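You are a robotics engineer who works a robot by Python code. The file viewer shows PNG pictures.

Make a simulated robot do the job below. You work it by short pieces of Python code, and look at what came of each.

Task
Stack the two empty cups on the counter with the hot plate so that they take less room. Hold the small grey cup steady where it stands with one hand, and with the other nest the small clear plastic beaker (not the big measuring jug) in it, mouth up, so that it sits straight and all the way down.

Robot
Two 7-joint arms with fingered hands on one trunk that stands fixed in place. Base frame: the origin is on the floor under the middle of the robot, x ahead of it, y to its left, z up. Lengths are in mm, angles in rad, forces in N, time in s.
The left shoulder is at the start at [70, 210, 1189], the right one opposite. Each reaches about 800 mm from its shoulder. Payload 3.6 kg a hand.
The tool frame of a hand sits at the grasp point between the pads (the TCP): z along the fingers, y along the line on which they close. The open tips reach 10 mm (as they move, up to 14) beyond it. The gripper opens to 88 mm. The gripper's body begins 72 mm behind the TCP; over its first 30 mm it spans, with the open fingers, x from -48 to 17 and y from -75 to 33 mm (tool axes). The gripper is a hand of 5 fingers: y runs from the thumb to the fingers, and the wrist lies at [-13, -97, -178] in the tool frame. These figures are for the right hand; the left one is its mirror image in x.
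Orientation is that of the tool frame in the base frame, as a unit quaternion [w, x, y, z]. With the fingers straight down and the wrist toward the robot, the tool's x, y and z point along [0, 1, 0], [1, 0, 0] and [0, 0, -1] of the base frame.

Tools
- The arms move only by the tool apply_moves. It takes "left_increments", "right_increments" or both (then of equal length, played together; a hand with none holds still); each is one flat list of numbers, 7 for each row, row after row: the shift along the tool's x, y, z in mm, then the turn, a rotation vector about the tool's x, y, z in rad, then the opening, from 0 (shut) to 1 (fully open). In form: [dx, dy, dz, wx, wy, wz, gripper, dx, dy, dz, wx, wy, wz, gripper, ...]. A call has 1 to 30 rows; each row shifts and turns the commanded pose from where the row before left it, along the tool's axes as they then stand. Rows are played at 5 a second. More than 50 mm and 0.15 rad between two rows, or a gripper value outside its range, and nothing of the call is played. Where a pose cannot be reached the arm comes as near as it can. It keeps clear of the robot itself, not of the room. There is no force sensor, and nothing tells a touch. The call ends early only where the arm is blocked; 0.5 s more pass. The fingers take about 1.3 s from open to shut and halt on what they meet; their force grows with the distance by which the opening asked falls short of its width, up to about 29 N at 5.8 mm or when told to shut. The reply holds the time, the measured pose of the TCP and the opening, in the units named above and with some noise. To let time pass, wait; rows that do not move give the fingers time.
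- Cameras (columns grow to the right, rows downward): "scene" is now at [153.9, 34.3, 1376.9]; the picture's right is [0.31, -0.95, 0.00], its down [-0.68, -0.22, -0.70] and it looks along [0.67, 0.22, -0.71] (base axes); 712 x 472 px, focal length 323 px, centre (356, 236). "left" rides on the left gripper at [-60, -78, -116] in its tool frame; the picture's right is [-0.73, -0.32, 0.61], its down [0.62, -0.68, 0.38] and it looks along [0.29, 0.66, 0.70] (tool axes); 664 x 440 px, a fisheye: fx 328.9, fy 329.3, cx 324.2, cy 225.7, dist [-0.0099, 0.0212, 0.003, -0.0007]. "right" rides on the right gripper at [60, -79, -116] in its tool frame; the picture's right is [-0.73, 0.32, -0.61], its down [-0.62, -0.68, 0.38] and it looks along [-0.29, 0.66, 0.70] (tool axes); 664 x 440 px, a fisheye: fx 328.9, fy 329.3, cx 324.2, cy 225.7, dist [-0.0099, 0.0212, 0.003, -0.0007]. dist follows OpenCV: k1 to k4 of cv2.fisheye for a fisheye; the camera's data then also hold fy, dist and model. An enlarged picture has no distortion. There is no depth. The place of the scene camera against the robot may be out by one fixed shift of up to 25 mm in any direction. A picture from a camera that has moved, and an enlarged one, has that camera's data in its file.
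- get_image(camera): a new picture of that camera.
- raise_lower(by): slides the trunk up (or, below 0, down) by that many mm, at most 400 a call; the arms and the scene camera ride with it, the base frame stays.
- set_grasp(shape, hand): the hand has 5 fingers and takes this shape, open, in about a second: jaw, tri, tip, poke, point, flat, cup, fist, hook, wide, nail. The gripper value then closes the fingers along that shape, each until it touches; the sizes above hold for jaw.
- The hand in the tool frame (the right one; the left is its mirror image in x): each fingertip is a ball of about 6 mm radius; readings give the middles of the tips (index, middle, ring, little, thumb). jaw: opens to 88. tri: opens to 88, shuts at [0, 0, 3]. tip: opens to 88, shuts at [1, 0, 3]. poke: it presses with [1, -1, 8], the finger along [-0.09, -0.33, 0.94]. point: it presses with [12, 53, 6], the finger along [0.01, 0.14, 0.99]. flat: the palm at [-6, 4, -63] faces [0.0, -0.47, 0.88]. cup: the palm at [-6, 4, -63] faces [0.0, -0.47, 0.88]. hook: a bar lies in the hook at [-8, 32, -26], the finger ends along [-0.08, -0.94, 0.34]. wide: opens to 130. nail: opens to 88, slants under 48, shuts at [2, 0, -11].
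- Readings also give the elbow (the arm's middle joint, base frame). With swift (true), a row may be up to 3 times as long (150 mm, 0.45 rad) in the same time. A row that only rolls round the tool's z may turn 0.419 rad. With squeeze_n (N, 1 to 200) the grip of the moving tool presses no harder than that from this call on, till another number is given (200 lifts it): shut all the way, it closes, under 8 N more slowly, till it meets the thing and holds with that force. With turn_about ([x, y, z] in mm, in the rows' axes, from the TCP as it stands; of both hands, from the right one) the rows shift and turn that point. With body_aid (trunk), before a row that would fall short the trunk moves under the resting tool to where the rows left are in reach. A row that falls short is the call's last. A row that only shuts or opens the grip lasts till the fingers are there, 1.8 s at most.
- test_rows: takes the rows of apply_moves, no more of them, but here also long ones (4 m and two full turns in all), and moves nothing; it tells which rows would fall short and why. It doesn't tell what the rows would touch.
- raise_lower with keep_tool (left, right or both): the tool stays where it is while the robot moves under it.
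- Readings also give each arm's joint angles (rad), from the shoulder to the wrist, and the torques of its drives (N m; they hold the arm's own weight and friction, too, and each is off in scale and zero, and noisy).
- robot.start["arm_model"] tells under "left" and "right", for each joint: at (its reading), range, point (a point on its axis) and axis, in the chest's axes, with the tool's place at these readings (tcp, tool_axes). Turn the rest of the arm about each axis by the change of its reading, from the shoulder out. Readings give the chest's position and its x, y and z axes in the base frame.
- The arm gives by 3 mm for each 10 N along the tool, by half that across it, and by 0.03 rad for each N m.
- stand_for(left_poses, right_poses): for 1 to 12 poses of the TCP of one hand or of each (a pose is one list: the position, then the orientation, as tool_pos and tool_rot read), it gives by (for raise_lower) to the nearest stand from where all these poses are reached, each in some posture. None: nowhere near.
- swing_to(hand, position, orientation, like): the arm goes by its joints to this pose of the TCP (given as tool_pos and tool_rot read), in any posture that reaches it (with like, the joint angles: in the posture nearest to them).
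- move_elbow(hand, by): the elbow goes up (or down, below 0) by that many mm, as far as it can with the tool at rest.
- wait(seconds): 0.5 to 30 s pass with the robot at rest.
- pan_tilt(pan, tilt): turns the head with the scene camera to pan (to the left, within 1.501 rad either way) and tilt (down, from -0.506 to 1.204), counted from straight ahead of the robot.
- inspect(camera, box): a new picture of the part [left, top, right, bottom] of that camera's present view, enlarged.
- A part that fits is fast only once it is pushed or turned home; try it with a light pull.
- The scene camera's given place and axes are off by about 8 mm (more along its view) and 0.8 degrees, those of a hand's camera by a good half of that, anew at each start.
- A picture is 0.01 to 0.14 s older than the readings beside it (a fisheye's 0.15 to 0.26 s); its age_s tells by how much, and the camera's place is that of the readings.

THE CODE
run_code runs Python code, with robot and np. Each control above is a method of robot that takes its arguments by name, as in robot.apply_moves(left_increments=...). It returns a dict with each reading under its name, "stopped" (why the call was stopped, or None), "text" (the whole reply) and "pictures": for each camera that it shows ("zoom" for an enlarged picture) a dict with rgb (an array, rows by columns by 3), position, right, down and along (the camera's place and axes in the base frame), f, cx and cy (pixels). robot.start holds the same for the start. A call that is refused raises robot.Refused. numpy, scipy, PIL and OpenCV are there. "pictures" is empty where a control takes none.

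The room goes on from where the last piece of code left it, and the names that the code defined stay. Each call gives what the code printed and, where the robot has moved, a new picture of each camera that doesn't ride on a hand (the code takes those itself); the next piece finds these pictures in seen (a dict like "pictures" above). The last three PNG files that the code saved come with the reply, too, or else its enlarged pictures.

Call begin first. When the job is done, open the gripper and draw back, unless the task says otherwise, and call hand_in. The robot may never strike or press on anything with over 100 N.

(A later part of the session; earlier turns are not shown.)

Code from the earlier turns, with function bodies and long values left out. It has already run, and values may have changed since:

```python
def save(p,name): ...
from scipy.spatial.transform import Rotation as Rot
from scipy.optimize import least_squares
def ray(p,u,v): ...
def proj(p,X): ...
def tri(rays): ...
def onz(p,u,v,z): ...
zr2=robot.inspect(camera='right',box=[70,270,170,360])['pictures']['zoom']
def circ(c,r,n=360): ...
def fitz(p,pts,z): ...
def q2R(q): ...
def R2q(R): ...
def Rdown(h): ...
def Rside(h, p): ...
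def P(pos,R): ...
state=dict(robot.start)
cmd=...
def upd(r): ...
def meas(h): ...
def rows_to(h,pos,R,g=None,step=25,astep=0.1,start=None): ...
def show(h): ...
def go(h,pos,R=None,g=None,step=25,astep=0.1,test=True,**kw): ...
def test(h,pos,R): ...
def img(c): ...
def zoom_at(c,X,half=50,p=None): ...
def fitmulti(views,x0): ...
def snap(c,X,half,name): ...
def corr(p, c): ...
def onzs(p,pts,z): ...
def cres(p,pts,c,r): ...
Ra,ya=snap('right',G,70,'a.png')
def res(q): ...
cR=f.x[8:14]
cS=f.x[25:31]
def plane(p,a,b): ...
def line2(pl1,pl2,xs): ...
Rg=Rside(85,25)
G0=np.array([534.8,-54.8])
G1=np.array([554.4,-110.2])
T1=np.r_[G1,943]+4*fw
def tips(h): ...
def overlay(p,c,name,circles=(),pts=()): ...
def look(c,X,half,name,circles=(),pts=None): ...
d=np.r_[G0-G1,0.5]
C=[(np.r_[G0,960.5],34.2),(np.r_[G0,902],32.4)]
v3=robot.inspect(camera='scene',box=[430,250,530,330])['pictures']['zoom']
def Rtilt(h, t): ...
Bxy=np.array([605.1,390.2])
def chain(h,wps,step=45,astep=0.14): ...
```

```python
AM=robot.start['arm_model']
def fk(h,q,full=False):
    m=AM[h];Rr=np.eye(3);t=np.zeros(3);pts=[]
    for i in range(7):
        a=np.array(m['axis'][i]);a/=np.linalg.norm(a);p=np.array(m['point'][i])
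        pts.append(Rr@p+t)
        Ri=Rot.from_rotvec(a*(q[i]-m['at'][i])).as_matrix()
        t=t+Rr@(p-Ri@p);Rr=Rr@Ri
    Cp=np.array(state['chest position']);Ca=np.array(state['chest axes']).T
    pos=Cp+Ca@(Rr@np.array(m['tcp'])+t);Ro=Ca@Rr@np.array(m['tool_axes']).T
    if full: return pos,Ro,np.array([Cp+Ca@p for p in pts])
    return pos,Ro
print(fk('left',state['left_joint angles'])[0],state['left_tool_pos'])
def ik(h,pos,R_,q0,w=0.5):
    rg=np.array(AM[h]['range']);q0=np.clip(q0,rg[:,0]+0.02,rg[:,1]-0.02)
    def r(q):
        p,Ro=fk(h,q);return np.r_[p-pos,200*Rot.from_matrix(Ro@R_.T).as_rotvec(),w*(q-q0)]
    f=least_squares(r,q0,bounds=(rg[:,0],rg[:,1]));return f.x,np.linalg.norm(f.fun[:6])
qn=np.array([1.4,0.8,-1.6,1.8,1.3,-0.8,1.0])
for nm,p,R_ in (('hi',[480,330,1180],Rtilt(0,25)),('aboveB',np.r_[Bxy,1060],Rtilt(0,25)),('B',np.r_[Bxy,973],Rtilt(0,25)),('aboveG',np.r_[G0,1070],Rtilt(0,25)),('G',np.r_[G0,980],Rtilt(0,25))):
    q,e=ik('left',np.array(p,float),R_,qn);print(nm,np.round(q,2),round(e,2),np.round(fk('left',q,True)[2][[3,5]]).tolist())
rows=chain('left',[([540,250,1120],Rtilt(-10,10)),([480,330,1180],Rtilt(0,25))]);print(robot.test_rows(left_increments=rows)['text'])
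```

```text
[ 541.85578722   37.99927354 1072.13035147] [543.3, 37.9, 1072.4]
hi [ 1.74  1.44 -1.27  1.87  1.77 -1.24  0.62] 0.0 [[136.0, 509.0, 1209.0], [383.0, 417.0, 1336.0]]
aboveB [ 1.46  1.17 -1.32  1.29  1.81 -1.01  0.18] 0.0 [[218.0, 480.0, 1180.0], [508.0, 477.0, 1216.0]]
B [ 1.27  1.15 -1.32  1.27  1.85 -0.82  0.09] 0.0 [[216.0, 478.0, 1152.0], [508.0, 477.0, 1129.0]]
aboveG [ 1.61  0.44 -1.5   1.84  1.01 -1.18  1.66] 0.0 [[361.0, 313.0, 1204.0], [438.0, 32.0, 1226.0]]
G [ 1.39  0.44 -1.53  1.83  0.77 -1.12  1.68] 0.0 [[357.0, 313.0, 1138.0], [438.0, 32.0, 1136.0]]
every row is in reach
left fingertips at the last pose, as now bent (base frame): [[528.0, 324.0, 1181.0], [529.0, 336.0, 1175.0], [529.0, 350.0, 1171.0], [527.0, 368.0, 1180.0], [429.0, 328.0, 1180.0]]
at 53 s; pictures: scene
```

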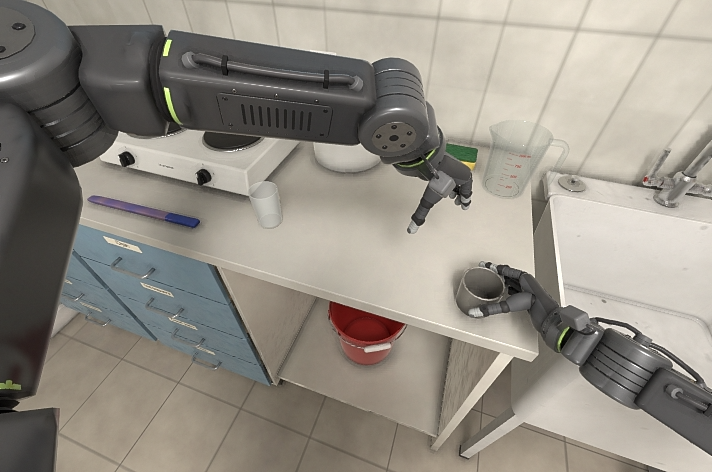

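```python
go('left',[540,250,1130],Rtilt(-10,10),step=20,astep=0.06)
go('left',[470,330,1200],Rtilt(0,20),step=20,astep=0.06)
qa=np.array(state['left_joint angles'])
qb,e=ik('left',np.array([470,330,1200.]),Rtilt(0,20),np.array([1.74,1.4,-1.3,1.87,1.77,-1.2,0.62]));print(np.round(qb,2),e)
for s in np.linspace(0,1,9):
    p,Ro,J=fk('left',qa+(qb-qa)*s,True);print(np.round(p),np.round(J[3]),np.round(J[5]))
show('right')
```

```text
left pos [ 539.9  248.  1129.9] err [-0.1 -2.  -0.1] rot err [-0.005 -0.003  0.003] w 87.8 elbow [204.5, 468.8, 1295.6] q [-0.782, 2.079, 0.941, 1.848, 1.724, -0.916, 0.627]
left pos [ 468.2  328.7 1200.9] err [-1.8 -1.3  0.9] rot err [-0.004 -0.003  0.   ] w 87.8 elbow [124.9, 509.7, 1247.2] q [-0.532, 1.745, 1.007, 1.901, 1.822, -1.229, 0.632]
[ 1.82  1.4  -1.26  1.88  1.72 -1.36  0.65] 0.0003406681273269913
[ 466.  327. 1201.] [ 123.  508. 1245.] [ 368.  400. 1363.]
[ 458.  353. 1201.] [ 105.  511. 1239.] [ 355.  421. 1362.]
[ 451.  371. 1198.] [  94.  514. 1228.] [ 345.  438. 1357.]
[ 448.  379. 1192.] [  91.  516. 1214.] [ 341.  449. 1350.]
[ 450.  378. 1187.] [  95.  516. 1202.] [ 343.  453. 1343.]
[ 454.  369. 1185.] [ 105.  516. 1194.] [ 350.  448. 1340.]
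[ 460.  356. 1186.] [ 118.  514. 1193.] [ 359.  437. 1342.]
[ 466.  341. 1191.] [ 133.  511. 1200.] [ 367.  421. 1350.]
[ 470.  330. 1200.] [ 144.  508. 1215.] [ 373.  403. 1363.]
right pos [534.2 -52.2 941.1] err [-0.9  1.1 -1.4] rot err [0.002 0.001 0.002] w 87.8 elbow [245.2, -434.2, 1073.1] q [0.955, 0.908, -1.395, 1.895, 0.251, -0.255, 2.21]
at 58 s; pictures: scene
```

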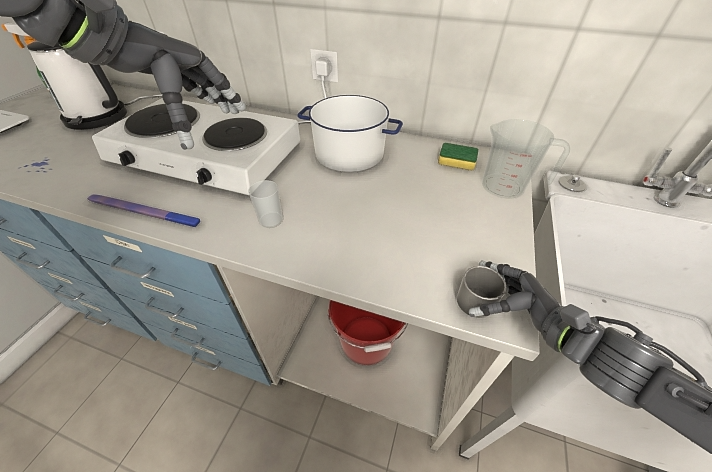

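```python
r=upd(robot.swing_to(hand='left',position=[470,330,1200],orientation=R2q(Rtilt(0,20)),like=[float(v) for v in qb]))
print(r['stopped']);cmd['left']=(np.array([470,330,1200.]),Rtilt(0,20));show('left');show('right')
r=upd(robot.set_grasp(shape='tri',hand='left'));print(r['left_fingertips'],r['left_gripper_width'])
for hb,hg,t in ((0,0,25),(0,-10,25),(0,-10,20)):
    rows=chain('left',[(np.r_[Bxy,1060],Rtilt(hb,t)),(np.r_[Bxy,973],Rtilt(hb,t)),(np.r_[Bxy,1080],Rtilt(hb,t)),(np.r_[G0,1070],Rtilt(hg,t)),(np.r_[G0,979],Rtilt(hg,t))],step=100,astep=0.3)
    print(hb,hg,t,len(rows)//7,robot.test_rows(left_increments=rows)['text'])
```

```text
None
left pos [ 469.   330.7 1201. ] err [-1.   0.7  1. ] rot err [-0.001  0.003 -0.   ] w 87.8 elbow [140.5, 506.9, 1213.6] q [1.602, 1.412, -1.044, 1.908, 1.693, -1.375, 0.66]
right pos [534.2 -52.2 941.1] err [-0.9  1.1 -1.4] rot err [ 0.005 -0.003  0.002] w 87.8 elbow [246.8, -433.0, 1075.8] q [0.944, 0.901, -1.407, 1.878, 0.187, -0.241, 2.264]
[[-6.4, 49.5, 2.2], [6.3, 49.7, 2.9], [21.3, -5.6, -44.4], [31.3, -8.1, -47.3], [-0.5, -49.4, 0.8]] 86.2
0 0 25 12 every row is in reach
left fingertips at the last pose, as now bent (base frame): [[584.0, -62.0, 980.0], [585.0, -50.0, 973.0], [529.0, -17.0, 1010.0], [527.0, -7.0, 1009.0], [485.0, -55.0, 978.0]]
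0 -10 25 12 every row is in reach
left fingertips at the last pose, as now bent (base frame): [[582.0, -70.0, 980.0], [585.0, -58.0, 973.0], [535.0, -17.0, 1010.0], [535.0, -6.0, 1009.0], [485.0, -46.0, 978.0]]
0 -10 20 12 every row is in reach
left fingertips at the last pose, as now bent (base frame): [[582.0, -71.0, 979.0], [585.0, -58.0, 974.0], [535.0, -20.0, 1013.0], [535.0, -9.0, 1013.0], [485.0, -47.0, 978.0]]
at 63 s; pictures: scene
```

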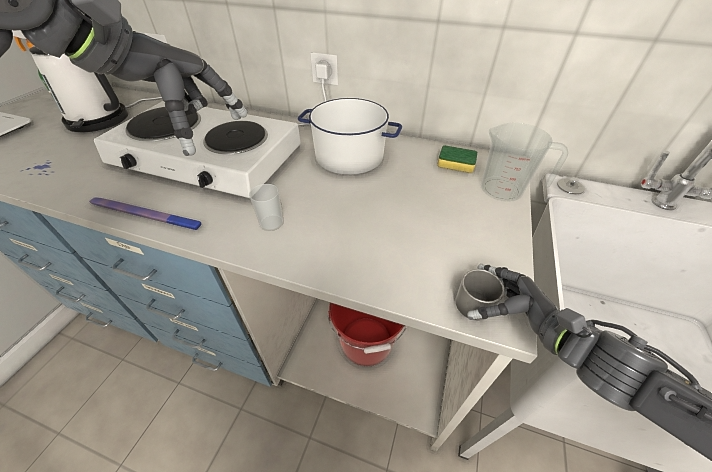

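```python
Rb_=Rtilt(0,20)
go('left',np.r_[Bxy,1110],Rb_,step=20,astep=0.06)
go('left',np.r_[Bxy,1050],Rb_,step=12)
upd(robot.wait(seconds=0.5))
CB=[(np.r_[Bxy,985.4],29.9),(np.r_[Bxy,902],25.8)]
w1=look('left',np.r_[Bxy,990],120,'a.png',CB)
w2=look('right',np.r_[Bxy,1020],80,'b.png',CB)
w3=look('scene',np.r_[Bxy,1020],65,'c.png',CB)
show('right')
```

```text
left pos [ 606.   389.7 1110.6] err [ 0.9 -0.5  0.6] rot err [-0.002  0.004 -0.001] w 86.2 elbow [228.7, 474.3, 1185.0] q [1.447, 1.119, -1.094, 1.307, 1.611, -1.21, 0.267]
left pos [ 605.2  389.9 1051.2] err [ 0.1 -0.3  1.2] rot err [-0.001  0.003 -0.   ] w 86.2 elbow [218.1, 478.8, 1168.8] q [1.293, 1.15, -1.103, 1.353, 1.613, -1.056, 0.248]
right pos [534.4 -52.2 940.9] err [-0.7  1.1 -1.6] rot err [ 0.003 -0.001  0.001] w 87.8 elbow [246.0, -433.6, 1074.6] q [0.951, 0.904, -1.408, 1.885, 0.192, -0.244, 2.264]
at 67 s; pictures: scene, a.png, b.png, c.png
```

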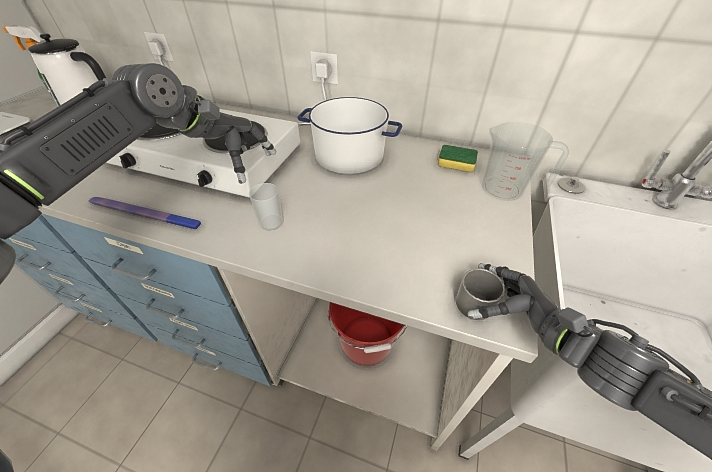

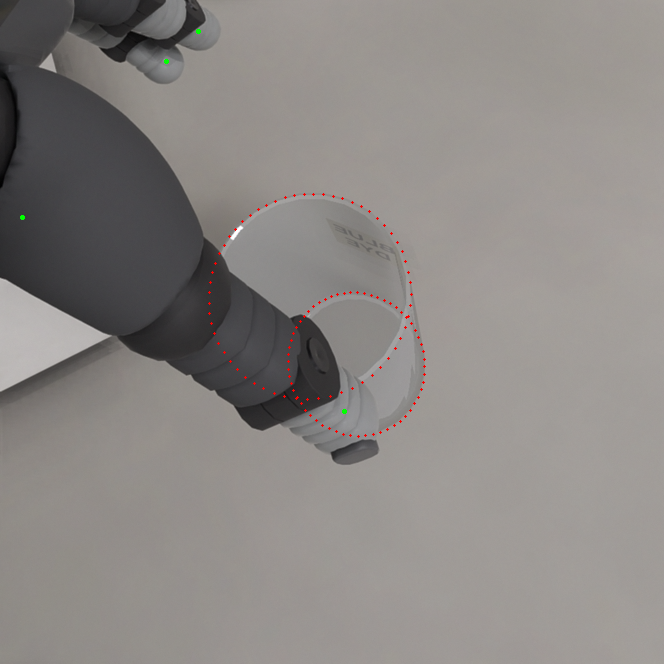

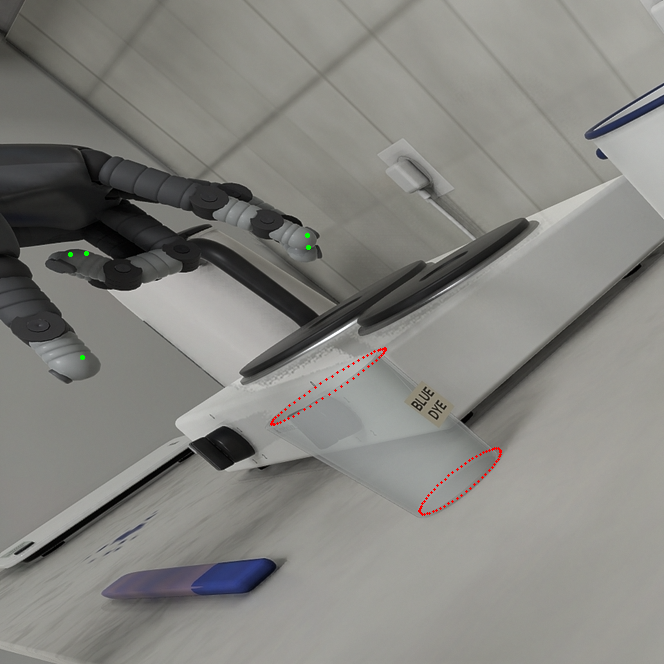

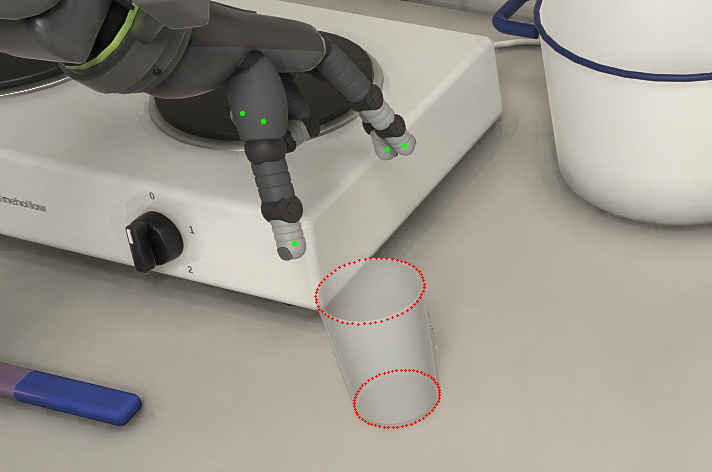

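```python
p,Rm=meas('left')
def ontool(pic,c,uv,xt):
    o,d=ray(corr(pic,c),*uv); o=Rm.T@(o-p); d=Rm.T@d; return o+d*(xt-o[0])/d[0]
for n,uv,xt in (('ring tip',(62,262),21),('DIP',(122,274),16),('DIP low',(130,289),21),('PIP',(180,255),16),('PIP low',(190,268),21),('index tip',(303,238),-6),('mid tip',(303,250),6),('thumb',(80,362),0),('idx PIP',(205,200),-15),('idx DIP',(262,222),-12)):
    t=ontool(w2,cR,uv,xt); print(n,np.round(t,1),np.round(Rm@t,1))
```

```text
ring tip [ 21.  -14.2 -47.2] [-14.1  36.   37.2]
DIP [ 16.   -6.9 -29.4] [-6.8 25.2 22.2]
DIP low [ 21.   -9.5 -24.1] [-9.4 28.  15.4]
PIP [ 16.   14.5 -25.8] [14.6 23.9 18.6]
PIP low [ 21.   13.3 -20.4] [13.4 26.7 11.9]
index tip [-6.  47.4  2.1] [47.4 -6.4 -0.1]
mid tip [ 6.  46.9  2.8] [46.9  4.6 -4.9]
thumb [  0.  -51.1   1.7] [-51.1  -0.6  -1.4]
idx PIP [-15.   32.4 -30.1] [32.5 -3.8 33.3]
idx DIP [-12.   40.  -11.2] [40.1 -7.5 14.4]
at 67 s; pictures: none, as the robot has not moved
```

```python
Rb_=Rtilt(0,12)
go('left',np.r_[Bxy,1020],Rb_,step=8,astep=0.04)
go('left',np.r_[Bxy,976.5],Rb_,step=6)
upd(robot.wait(seconds=0.5)); show('left')
w1=look('left',np.r_[Bxy,965],130,'a.png',CB)
w2=look('right',np.r_[Bxy,970],60,'b.png',CB)
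w3=look('scene',np.r_[Bxy,970],45,'c.png',CB)
print(tips('left'))
```

```text
left pos [ 605.4  390.  1020.5] err [ 0.3 -0.2  0.5] rot err [-0.006  0.     0.003] w 86.2 elbow [217.6, 480.1, 1161.0] q [1.269, 1.148, -1.15, 1.421, 1.452, -1.014, 0.307]
left pos [604.6 391.  976. ] err [-0.5  0.8 -0.5] rot err [-0.006  0.     0.003] w 86.2 elbow [214.3, 482.5, 1147.5] q [1.18, 1.145, -1.162, 1.41, 1.438, -0.916, 0.297]
left pos [604.6 391.  975.9] err [-0.5  0.8 -0.6] rot err [-0.006  0.     0.003] w 86.2 elbow [214.3, 482.5, 1147.5] q [1.18, 1.145, -1.162, 1.41, 1.438, -0.915, 0.297]
[[ 654.11846812  384.41691367  975.1035769 ]
 [ 654.28296672  396.67439368  971.70547095]
 [ 598.82782838  421.03664943 1016.41495682]
 [ 597.50020681  431.35461553 1021.01571724]
 [ 555.20184685  390.20166325  975.24036073]]
at 71 s; pictures: scene, a.png, b.png, c.png
```

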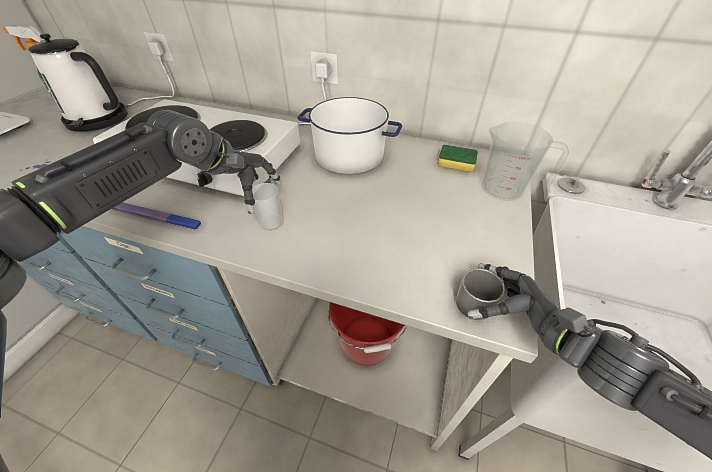

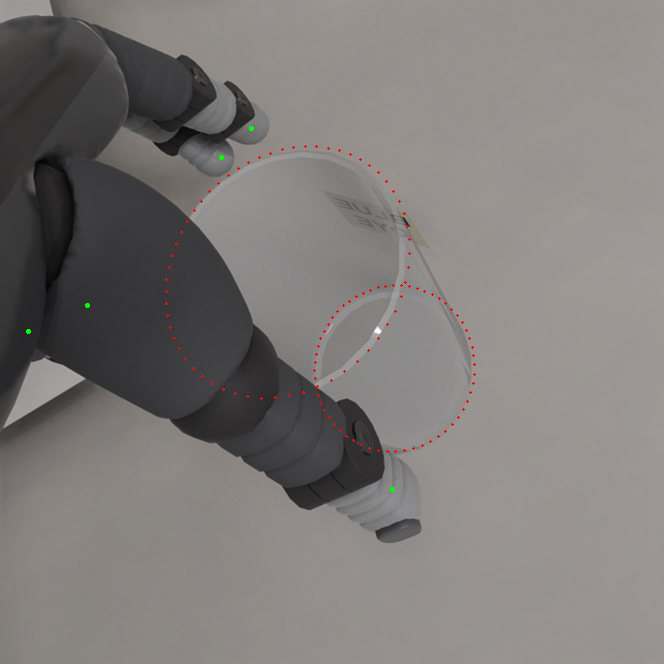

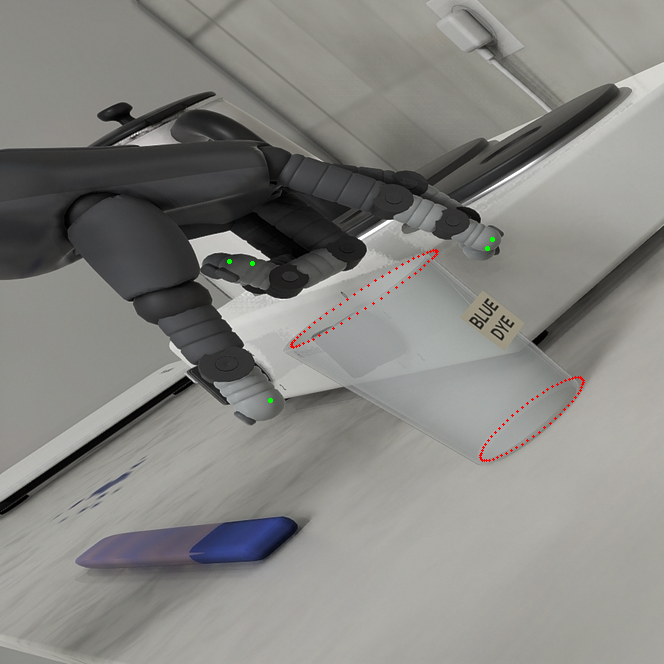

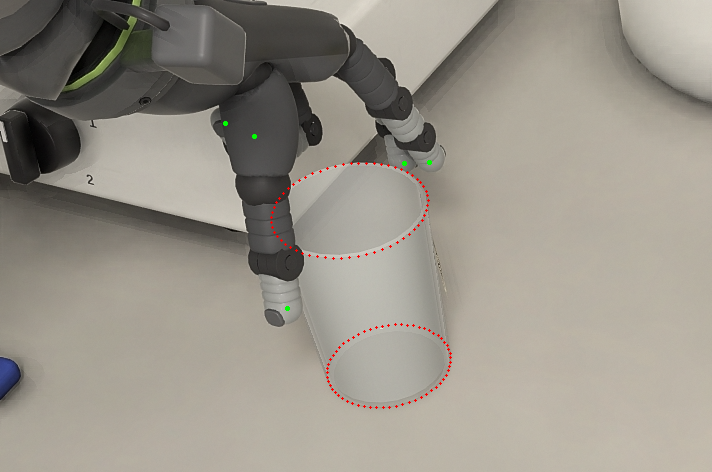

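```python
go('left',cmd['left'][0],Rb_,g=0.0,squeeze_n=6)
upd(robot.wait(seconds=1.0)); show('left'); print(state['left_fingertips'])
w1=look('left',np.r_[Bxy,965],130,'a.png',CB)
w2=look('right',np.r_[Bxy,970],60,'b.png',CB)
w3=look('scene',np.r_[Bxy,970],45,'c.png',CB)
print(tips('left')); pick_pose=meas('left')
```

```text
left pos [604.6 391.  975.8] err [-0.5  0.8 -0.7] rot err [-0.006  0.     0.003] w 53.2 elbow [214.3, 482.5, 1147.5] q [1.18, 1.145, -1.162, 1.41, 1.438, -0.915, 0.297]
left pos [604.6 391.  976. ] err [-0.5  0.8 -0.5] rot err [-0.006  0.     0.003] w 53.7 elbow [214.3, 482.5, 1147.5] q [1.18, 1.145, -1.162, 1.41, 1.438, -0.916, 0.295]
[[-7.6, 32.1, 2.6], [6.7, 32.5, 2.9], [21.0, -5.9, -54.1], [30.5, -5.1, -58.1], [0.1, -33.0, 2.4]]
[[ 636.72203382  383.11022669  975.07457009]
 [ 637.08191069  397.01678247  971.72521271]
 [ 598.62452309  423.06027009 1024.36375459]
 [ 599.3965891   433.19785954 1026.24077194]
 [ 571.60058042  390.49196738  973.64411164]]
at 74 s; pictures: scene, a.png, b.png, c.png
```

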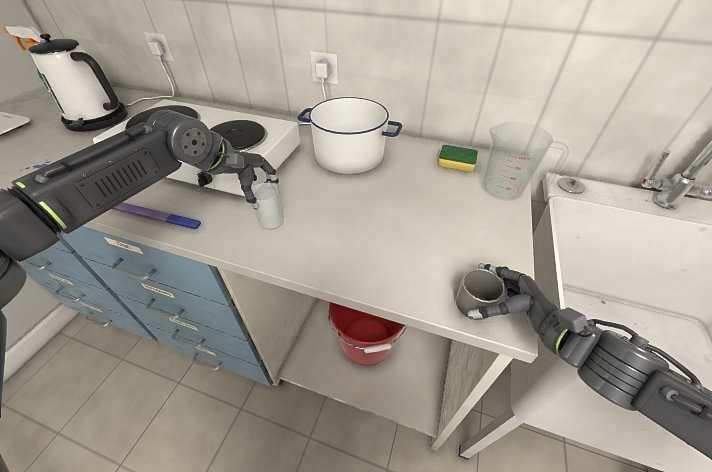

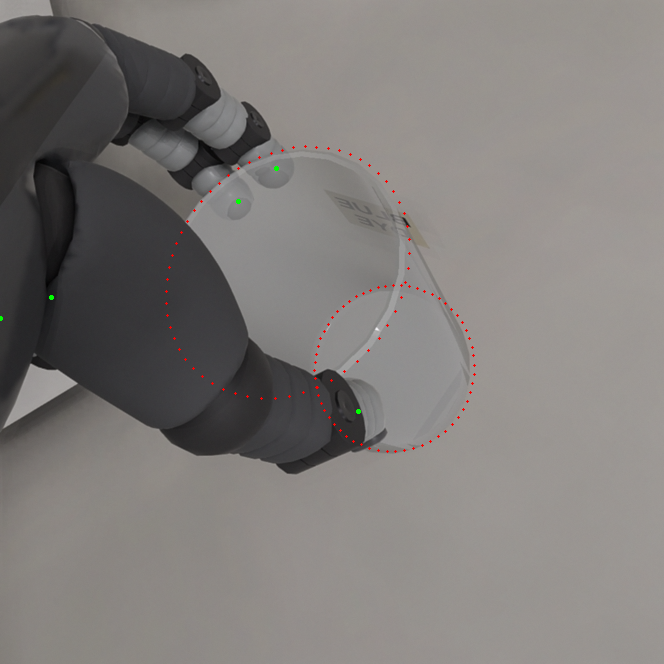

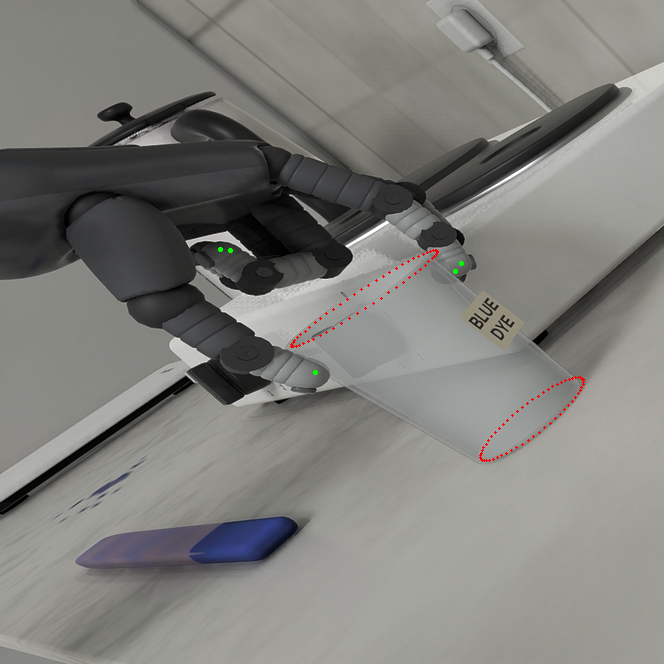

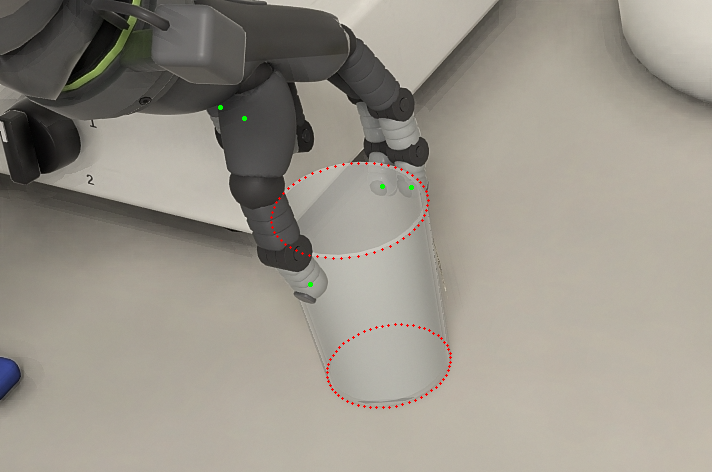

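```python
p0,R0=pick_pose
b_top=R0.T@(np.r_[Bxy,985]-p0); b_bot=R0.T@(np.r_[Bxy,902]-p0)
def beaker():
    p,Rm=meas('left'); return [(p+Rm@b_top,29.8),(p+Rm@b_bot,25.7)]
go('left',cmd['left'][0]+[0,0,20],Rb_,step=5)
upd(robot.wait(seconds=0.7)); show('left')
bk=beaker(); X=(bk[0][0]+bk[1][0])/2+[0,0,20]
w1=look('left',X,130,'a.png',bk)
w2=look('right',X,60,'b.png',bk)
w3=look('scene',X,45,'c.png',bk)
```

```text
left pos [605.1 391.6 995.8] err [ 0.   1.4 -0.7] rot err [-0.006  0.     0.003] w 53.8 elbow [213.7, 478.7, 1152.7] q [1.211, 1.147, -1.147, 1.415, 1.442, -0.962, 0.298]
left pos [605.2 391.6 996. ] err [ 0.1  1.4 -0.5] rot err [-0.006  0.     0.003] w 53.8 elbow [213.7, 478.7, 1152.7] q [1.211, 1.147, -1.147, 1.415, 1.442, -0.963, 0.298]
at 76 s; pictures: scene, a.png, b.png, c.png
```

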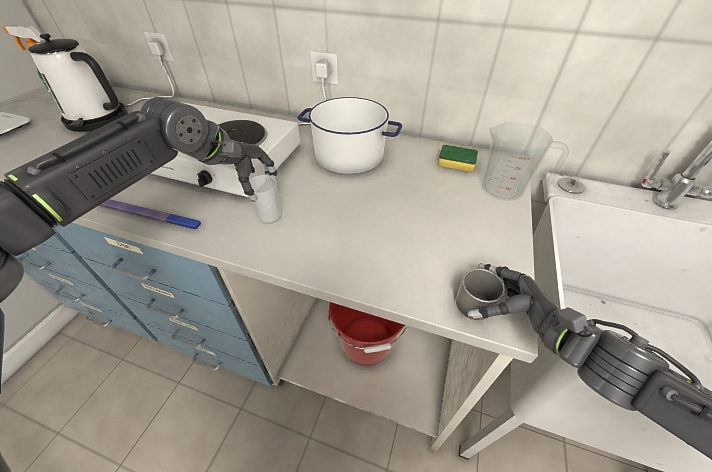

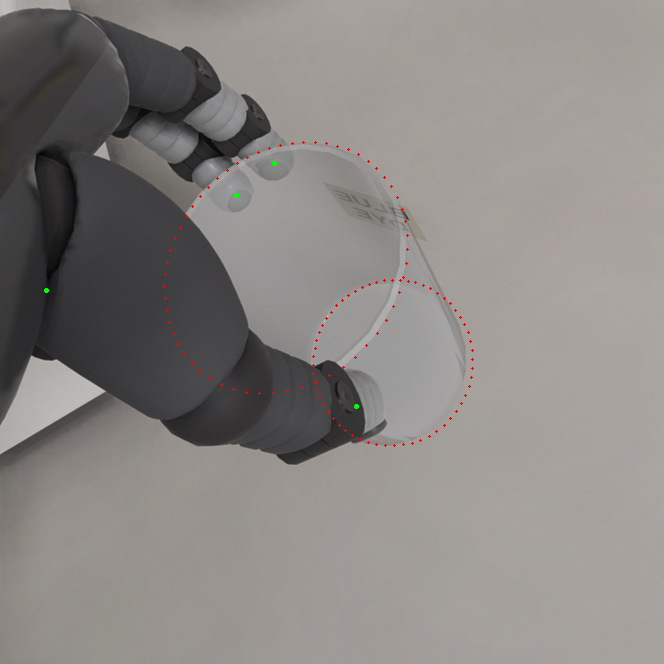

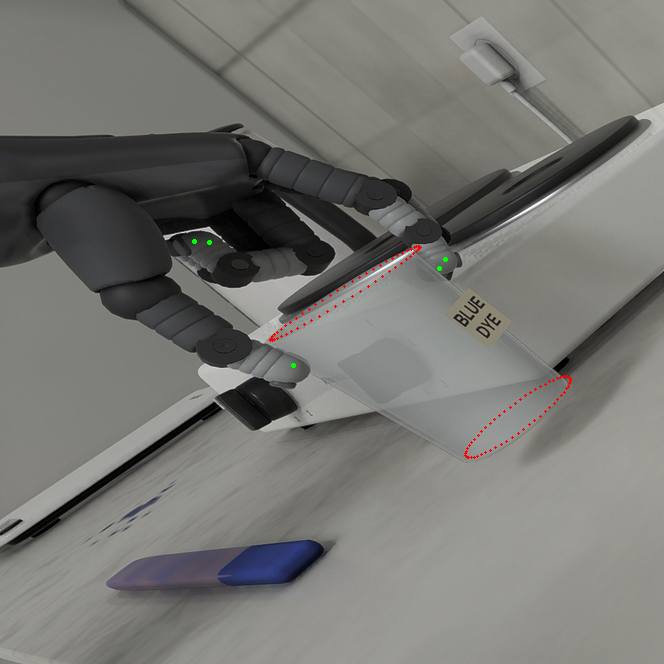

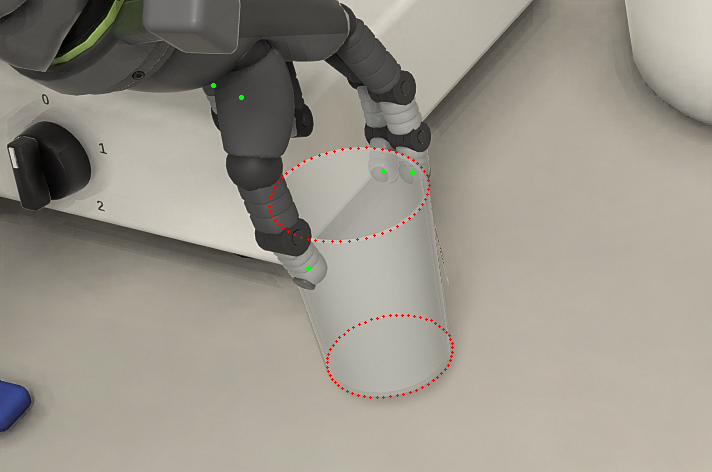

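```python
go('left',[605,385,1075],Rb_,step=12)
test('left',[545,45,1075],Rb_)
go('left',[545,45,1075],Rb_,step=14)
upd(robot.wait(seconds=0.5)); show('right')
v0=look('scene',np.r_[G0,950],50,'a.png',C)
go('right',cmd['right'][0],Rg,g=0.0,squeeze_n=8)
upd(robot.wait(seconds=1.0)); show('right'); show('left'); print(state['right_fingertips'])
v2=look('right',np.r_[G0+[0,30],985],170,'b.png',C+beaker())
v3=look('scene',np.r_[G0+[0,40],985],75,'c.png',C+beaker())
```

```text
left pos [ 604.4  384.4 1075.5] err [-0.6 -0.6  0.5] rot err [-0.006  0.     0.003] w 53.1 elbow [224.6, 477.4, 1174.1] q [1.384, 1.134, -1.129, 1.421, 1.461, -1.148, 0.328]
every row is in reach
left fingertips at the last pose, as now bent (base frame): [[577.0, 36.0, 1075.0], [577.0, 51.0, 1071.0], [541.0, 76.0, 1125.0], [540.0, 87.0, 1127.0], [512.0, 44.0, 1073.0]]
left pos [ 543.6   45.4 1075.2] err [-1.4  0.4  0.2] rot err [-0.006  0.     0.003] w 53.4 elbow [328.7, 366.1, 1244.8] q [1.772, 0.621, -1.637, 1.904, 1.141, -1.223, 1.461]
right pos [535.3 -52.4 941.8] err [ 0.2  0.9 -0.7] rot err [ 0.003 -0.002  0.003] w 87.8 elbow [246.3, -436.1, 1075.3] q [0.955, 0.906, -1.41, 1.888, 0.195, -0.248, 2.262]
right pos [535.3 -52.4 941.8] err [ 0.2  0.9 -0.7] rot err [ 0.003 -0.002  0.003] w 66.4 elbow [246.3, -436.1, 1075.3] q [0.955, 0.906, -1.41, 1.888, 0.195, -0.248, 2.262]
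right pos [535.3 -52.4 942.1] err [ 0.2  0.9 -0.4] rot err [ 0.003 -0.002  0.003] w 65.1 elbow [246.3, -436.1, 1075.3] q [0.955, 0.906, -1.41, 1.89, 0.195, -0.248, 2.262]
left pos [ 543.4   45.5 1075.2] err [-1.6  0.5  0.2] rot err [-0.006  0.     0.003] w 53.3 elbow [328.7, 366.1, 1244.8] q [1.772, 0.621, -1.637, 1.904, 1.141, -1.223, 1.461]
[[5.0, 32.9, 3.3], [-9.3, 31.7, 2.9], [-22.9, 30.6, -0.5], [-35.1, 30.7, -10.3], [0.7, -41.4, 3.1]]
at 87 s; pictures: scene, a.png, b.png, c.png
```

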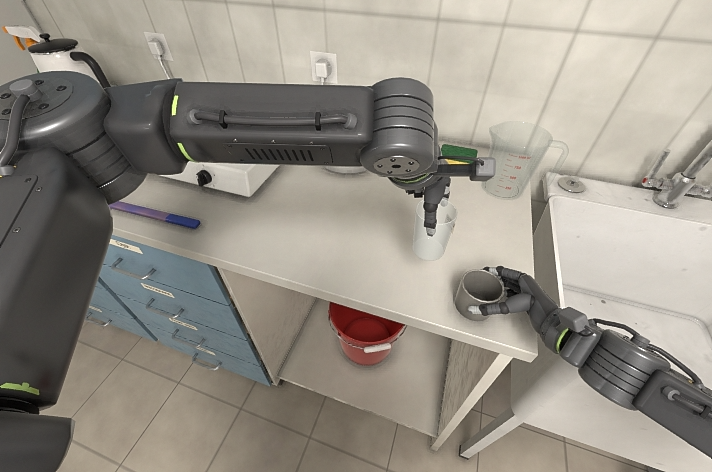

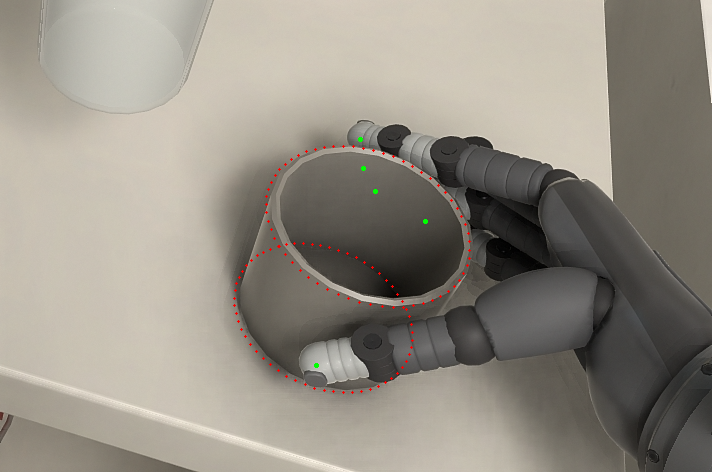

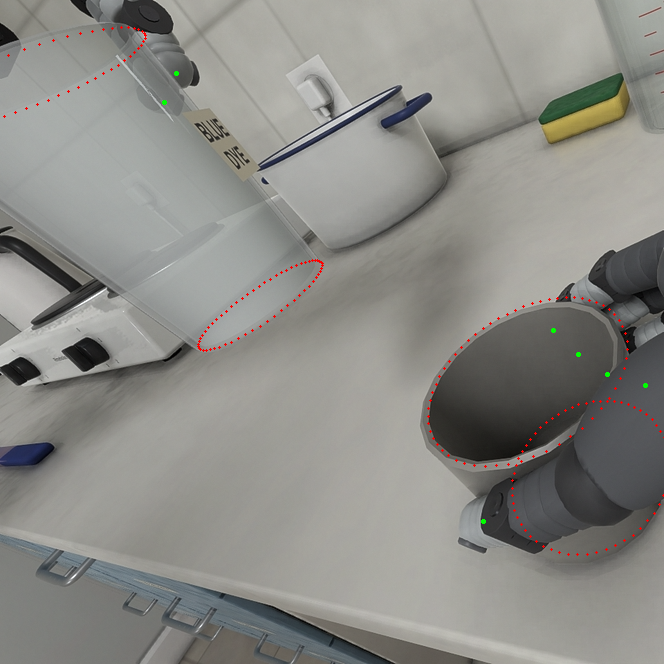

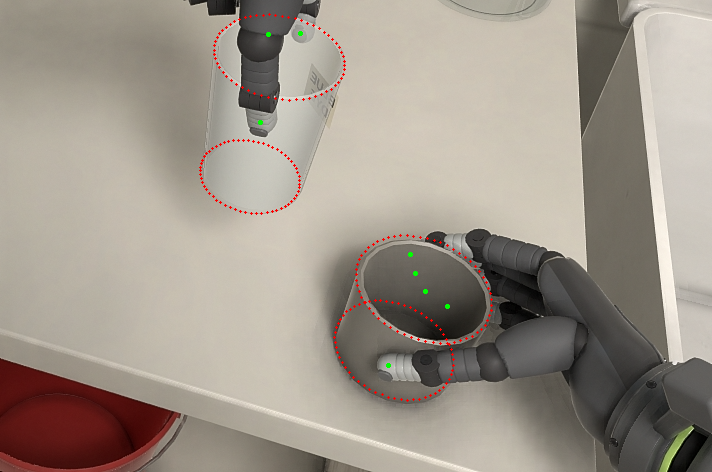

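```python
Gn=np.array([531.8,-54.5])
test('left',np.r_[Gn,1065],Rb_)
go('left',np.r_[Gn+[0,1],1072],Rb_,step=8)
upd(robot.wait(seconds=0.7)); show('left'); show('right'); print(state['right_fingertips'])
C=[(np.r_[Gn,960.5],34.2)]
bk=beaker(); print(bk)
v1=look('left',np.r_[Gn,985],90,'a.png',C+bk)
v2=look('right',np.r_[Gn,985],150,'b.png',C+bk)
v3=look('scene',np.r_[Gn,990],55,'c.png',C+bk)
```

```text
every row is in reach
left fingertips at the last pose, as now bent (base frame): [[564.0, -63.0, 1065.0], [564.0, -47.0, 1061.0], [528.0, -22.0, 1115.0], [527.0, -12.0, 1117.0], [498.0, -55.0, 1063.0]]
left pos [ 532.2  -54.2 1073. ] err [ 0.4 -0.7  1. ] rot err [-0.005 -0.001  0.003] w 54.8 elbow [360.5, 280.2, 1279.7] q [1.864, 0.316, -1.752, 1.775, 1.166, -1.197, 1.665]
left pos [ 532.   -54.3 1073.1] err [ 0.2 -0.8  1.1] rot err [-0.005 -0.001  0.003] w 54.8 elbow [360.5, 280.2, 1279.7] q [1.862, 0.316, -1.752, 1.775, 1.166, -1.197, 1.667]
right pos [535.2 -52.7 942.1] err [ 0.1  0.6 -0.4] rot err [ 0.003 -0.002  0.003] w 64.9 elbow [243.1, -435.8, 1077.0] q [0.942, 0.902, -1.405, 1.883, 0.187, -0.243, 2.262]
[[5.0, 32.9, 3.3], [-9.3, 31.7, 2.9], [-22.9, 30.6, -0.5], [-35.1, 30.7, -10.3], [0.7, -41.4, 3.1]]
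[(array([ 532.48748557,  -55.11259795, 1082.0995579 ]), 29.8), (array([532.60402069, -54.99571305, 999.09972201]), 25.7)]
at 91 s; pictures: scene, a.png, b.png, c.png
```

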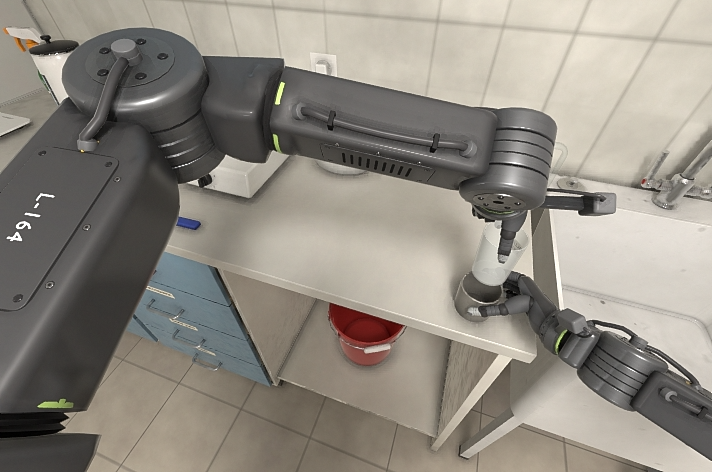

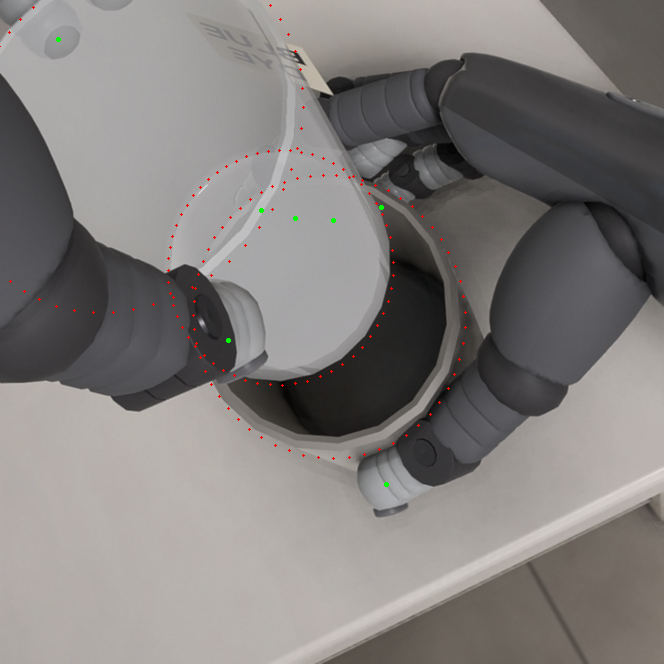

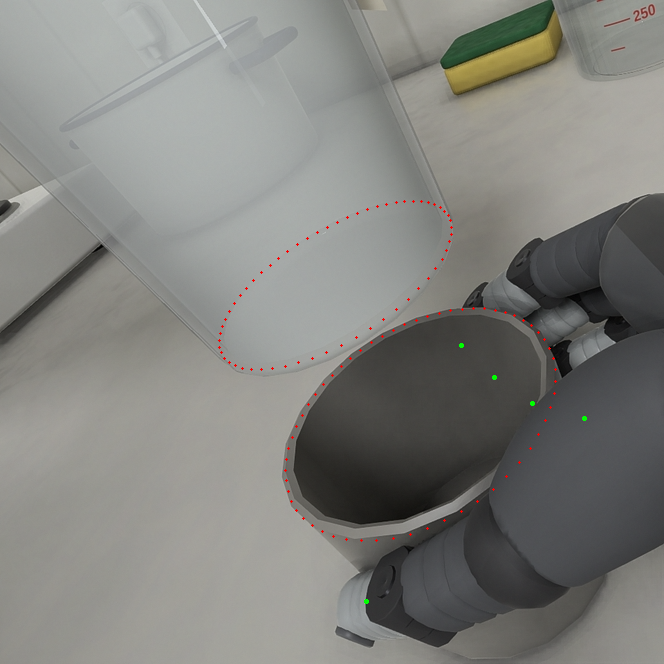

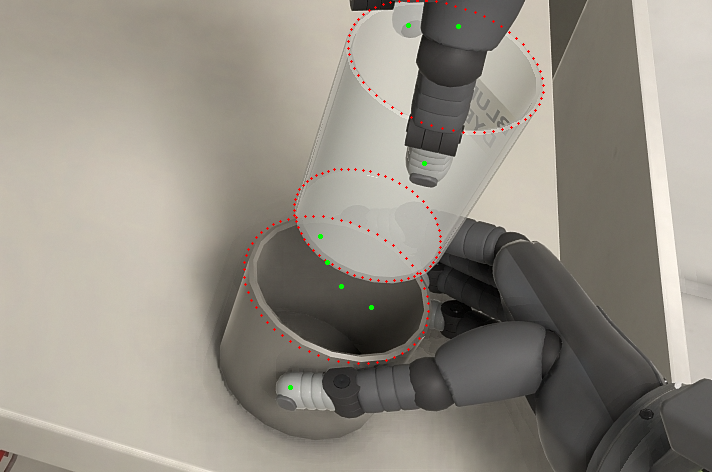

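```python
fl_a=[(284,345),(292,303),(315,265),(350,236),(400,219),(450,226),(472,238)]
fl_R=[(222,370),(232,325),(270,283),(320,259),(370,252),(420,262),(455,290),(467,335),(450,390)]
for z in (902,905,908,911,914): print(z,fitz(corr(ya,cR),fl_a,z),fitz(corr(zr2,cR),fl_R,z))
go('left',[531.4,-53.2,1042],Rb_,step=5)
go('left',[531.4,-53.2,1018],Rb_,step=4)
upd(robot.wait(seconds=0.7)); show('left'); show('right'); print(state['right_fingertips'])
bk=beaker(); print(bk)
v1=look('left',np.r_[Gn,975],130,'a.png',C+bk)
v2=look('right',np.r_[Gn,985],150,'b.png',C+bk)
v3=look('scene',np.r_[Gn+[-30,-30],1030],90,'c.png',C+bk)
```

```text
902 (array([535.4, -54.2,  29.3]), 0.15) (array([536.4, -54.5,  29.4]), 0.34)
905 (array([534.5, -55.2,  29. ]), 0.15) (array([536. , -54.6,  29.2]), 0.34)
908 (array([533.7, -56.2,  28.7]), 0.15) (array([535.7, -54.7,  29. ]), 0.34)
911 (array([532.8, -57.2,  28.5]), 0.14) (array([535.3, -54.7,  28.9]), 0.33)
914 (array([531.9, -58.2,  28.2]), 0.14) (array([535. , -54.8,  28.7]), 0.33)
left pos [ 531.7  -54.4 1042.9] err [ 0.3 -1.2  0.9] rot err [-0.005 -0.001  0.003] w 52.5 elbow [365.6, 278.2, 1262.0] q [1.81, 0.311, -1.782, 1.789, 1.093, -1.178, 1.709]
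left pos [ 531.6  -55.5 1018.4] err [ 0.2 -2.3  0.4] rot err [-0.005 -0.001  0.003] w 52.5 elbow [365.1, 275.8, 1251.6] q [1.787, 0.302, -1.826, 1.789, 1.049, -1.145, 1.747]
left pos [ 531.7  -55.4 1018.4] err [ 0.3 -2.2  0.4] rot err [-0.005 -0.001  0.003] w 52.5 elbow [365.1, 275.8, 1251.6] q [1.787, 0.302, -1.826, 1.789, 1.049, -1.145, 1.747]
right pos [536.3 -53.2 942.8] err [1.2 0.1 0.3] rot err [ 0.003 -0.002  0.003] w 64.3 elbow [245.7, -430.9, 1074.8] q [0.951, 0.906, -1.408, 1.888, 0.194, -0.246, 2.262]
[[5.4, 33.2, 4.2], [-9.4, 32.1, 3.5], [-23.3, 31.7, 1.2], [-35.1, 30.7, -10.3], [0.7, -41.4, 3.1]]
[(array([ 532.18748557,  -56.21259795, 1027.3995579 ]), 29.8), (array([532.30402069, -56.09571305, 944.39972201]), 25.7)]
at 95 s; pictures: scene, a.png, b.png, c.png
```

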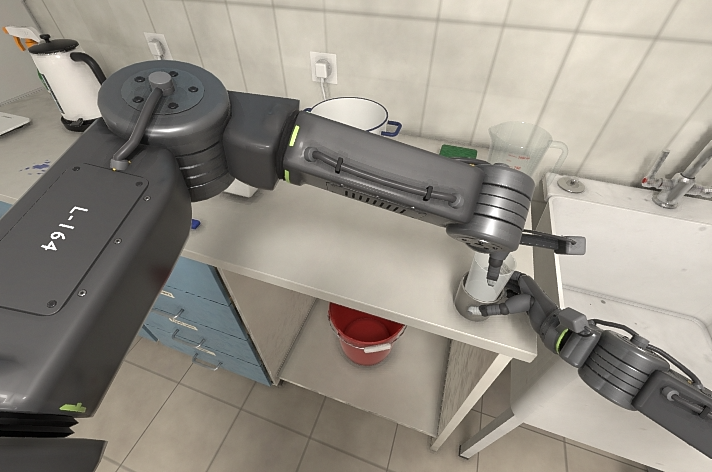

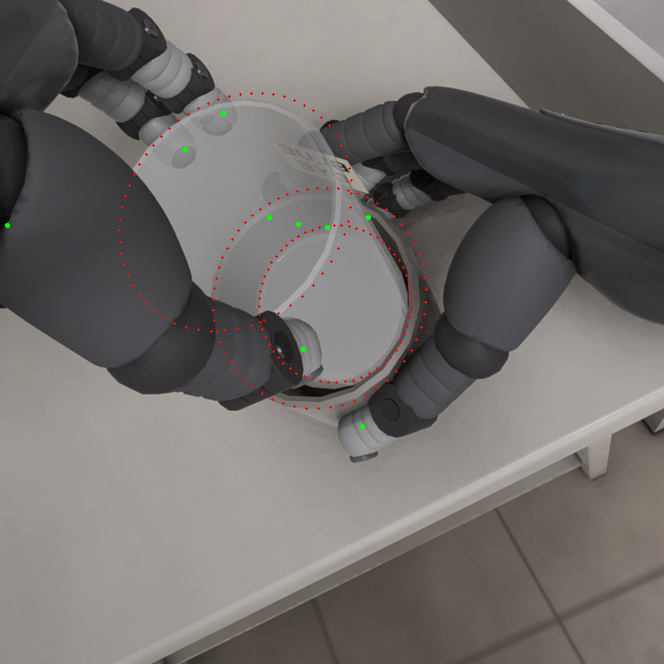

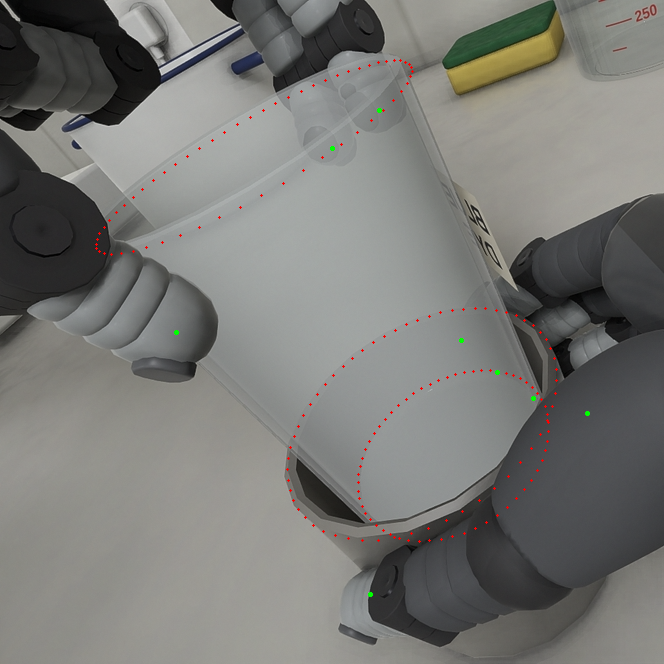

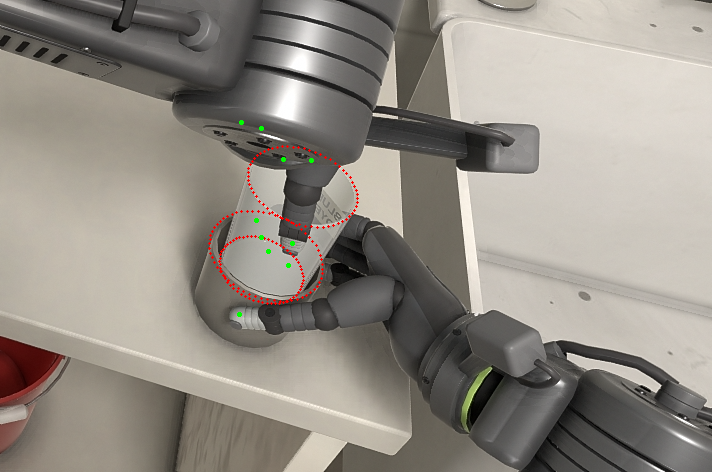

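```python
go('left',[531.2,-51.5,1012],Rb_,step=3)
go('left',[531.2,-51.5,989],Rb_,step=3)
upd(robot.wait(seconds=0.7)); show('left'); show('right'); print(state['right_fingertips'],state['left_fingertips'])
bk=beaker(); print(bk)
v1=look('left',np.r_[Gn,975],130,'a.png',C+bk[:1])
v2=look('right',np.r_[Gn,975],150,'b.png',C+bk[:1])
v3=look('scene',np.r_[Gn+[-30,-30],1010],80,'c.png',C+bk[:1])
```

```text
left pos [ 531.7  -52.4 1013.9] err [ 0.5 -0.9  1.9] rot err [-0.005 -0.001  0.003] w 53.1 elbow [366.5, 274.7, 1248.4] q [1.777, 0.307, -1.833, 1.792, 1.033, -1.14, 1.752]
left pos [530.9 -53.  990.4] err [-0.3 -1.5  1.4] rot err [-0.005 -0.001  0.003] w 54.0 elbow [371.6, 274.2, 1232.6] q [1.731, 0.3, -1.854, 1.791, 0.974, -1.127, 1.78]
left pos [530.8 -53.  990.3] err [-0.4 -1.5  1.3] rot err [-0.005 -0.001  0.003] w 54.0 elbow [371.6, 274.2, 1232.6] q [1.731, 0.3, -1.854, 1.791, 0.974, -1.127, 1.78]
right pos [536.4 -53.2 942.6] err [1.3 0.1 0.1] rot err [ 0.003 -0.002  0.003] w 64.0 elbow [245.7, -430.9, 1074.8] q [0.951, 0.906, -1.408, 1.888, 0.192, -0.246, 2.262]
[[5.4, 33.2, 4.2], [-8.8, 31.3, 4.5], [-22.6, 30.9, 0.0], [-35.1, 30.7, -10.3], [0.7, -41.4, 3.1]] [[-7.9, 32.2, 4.2], [7.3, 33.8, 2.9], [20.8, -4.0, -54.7], [31.1, -5.3, -59.1], [0.1, -33.6, 3.2]]
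[(array([531.28748557, -53.81259795, 999.2995579 ]), 29.8), (array([531.40402069, -53.69571305, 916.29972201]), 25.7)]
at 99 s; pictures: scene, a.png, b.png, c.png
```

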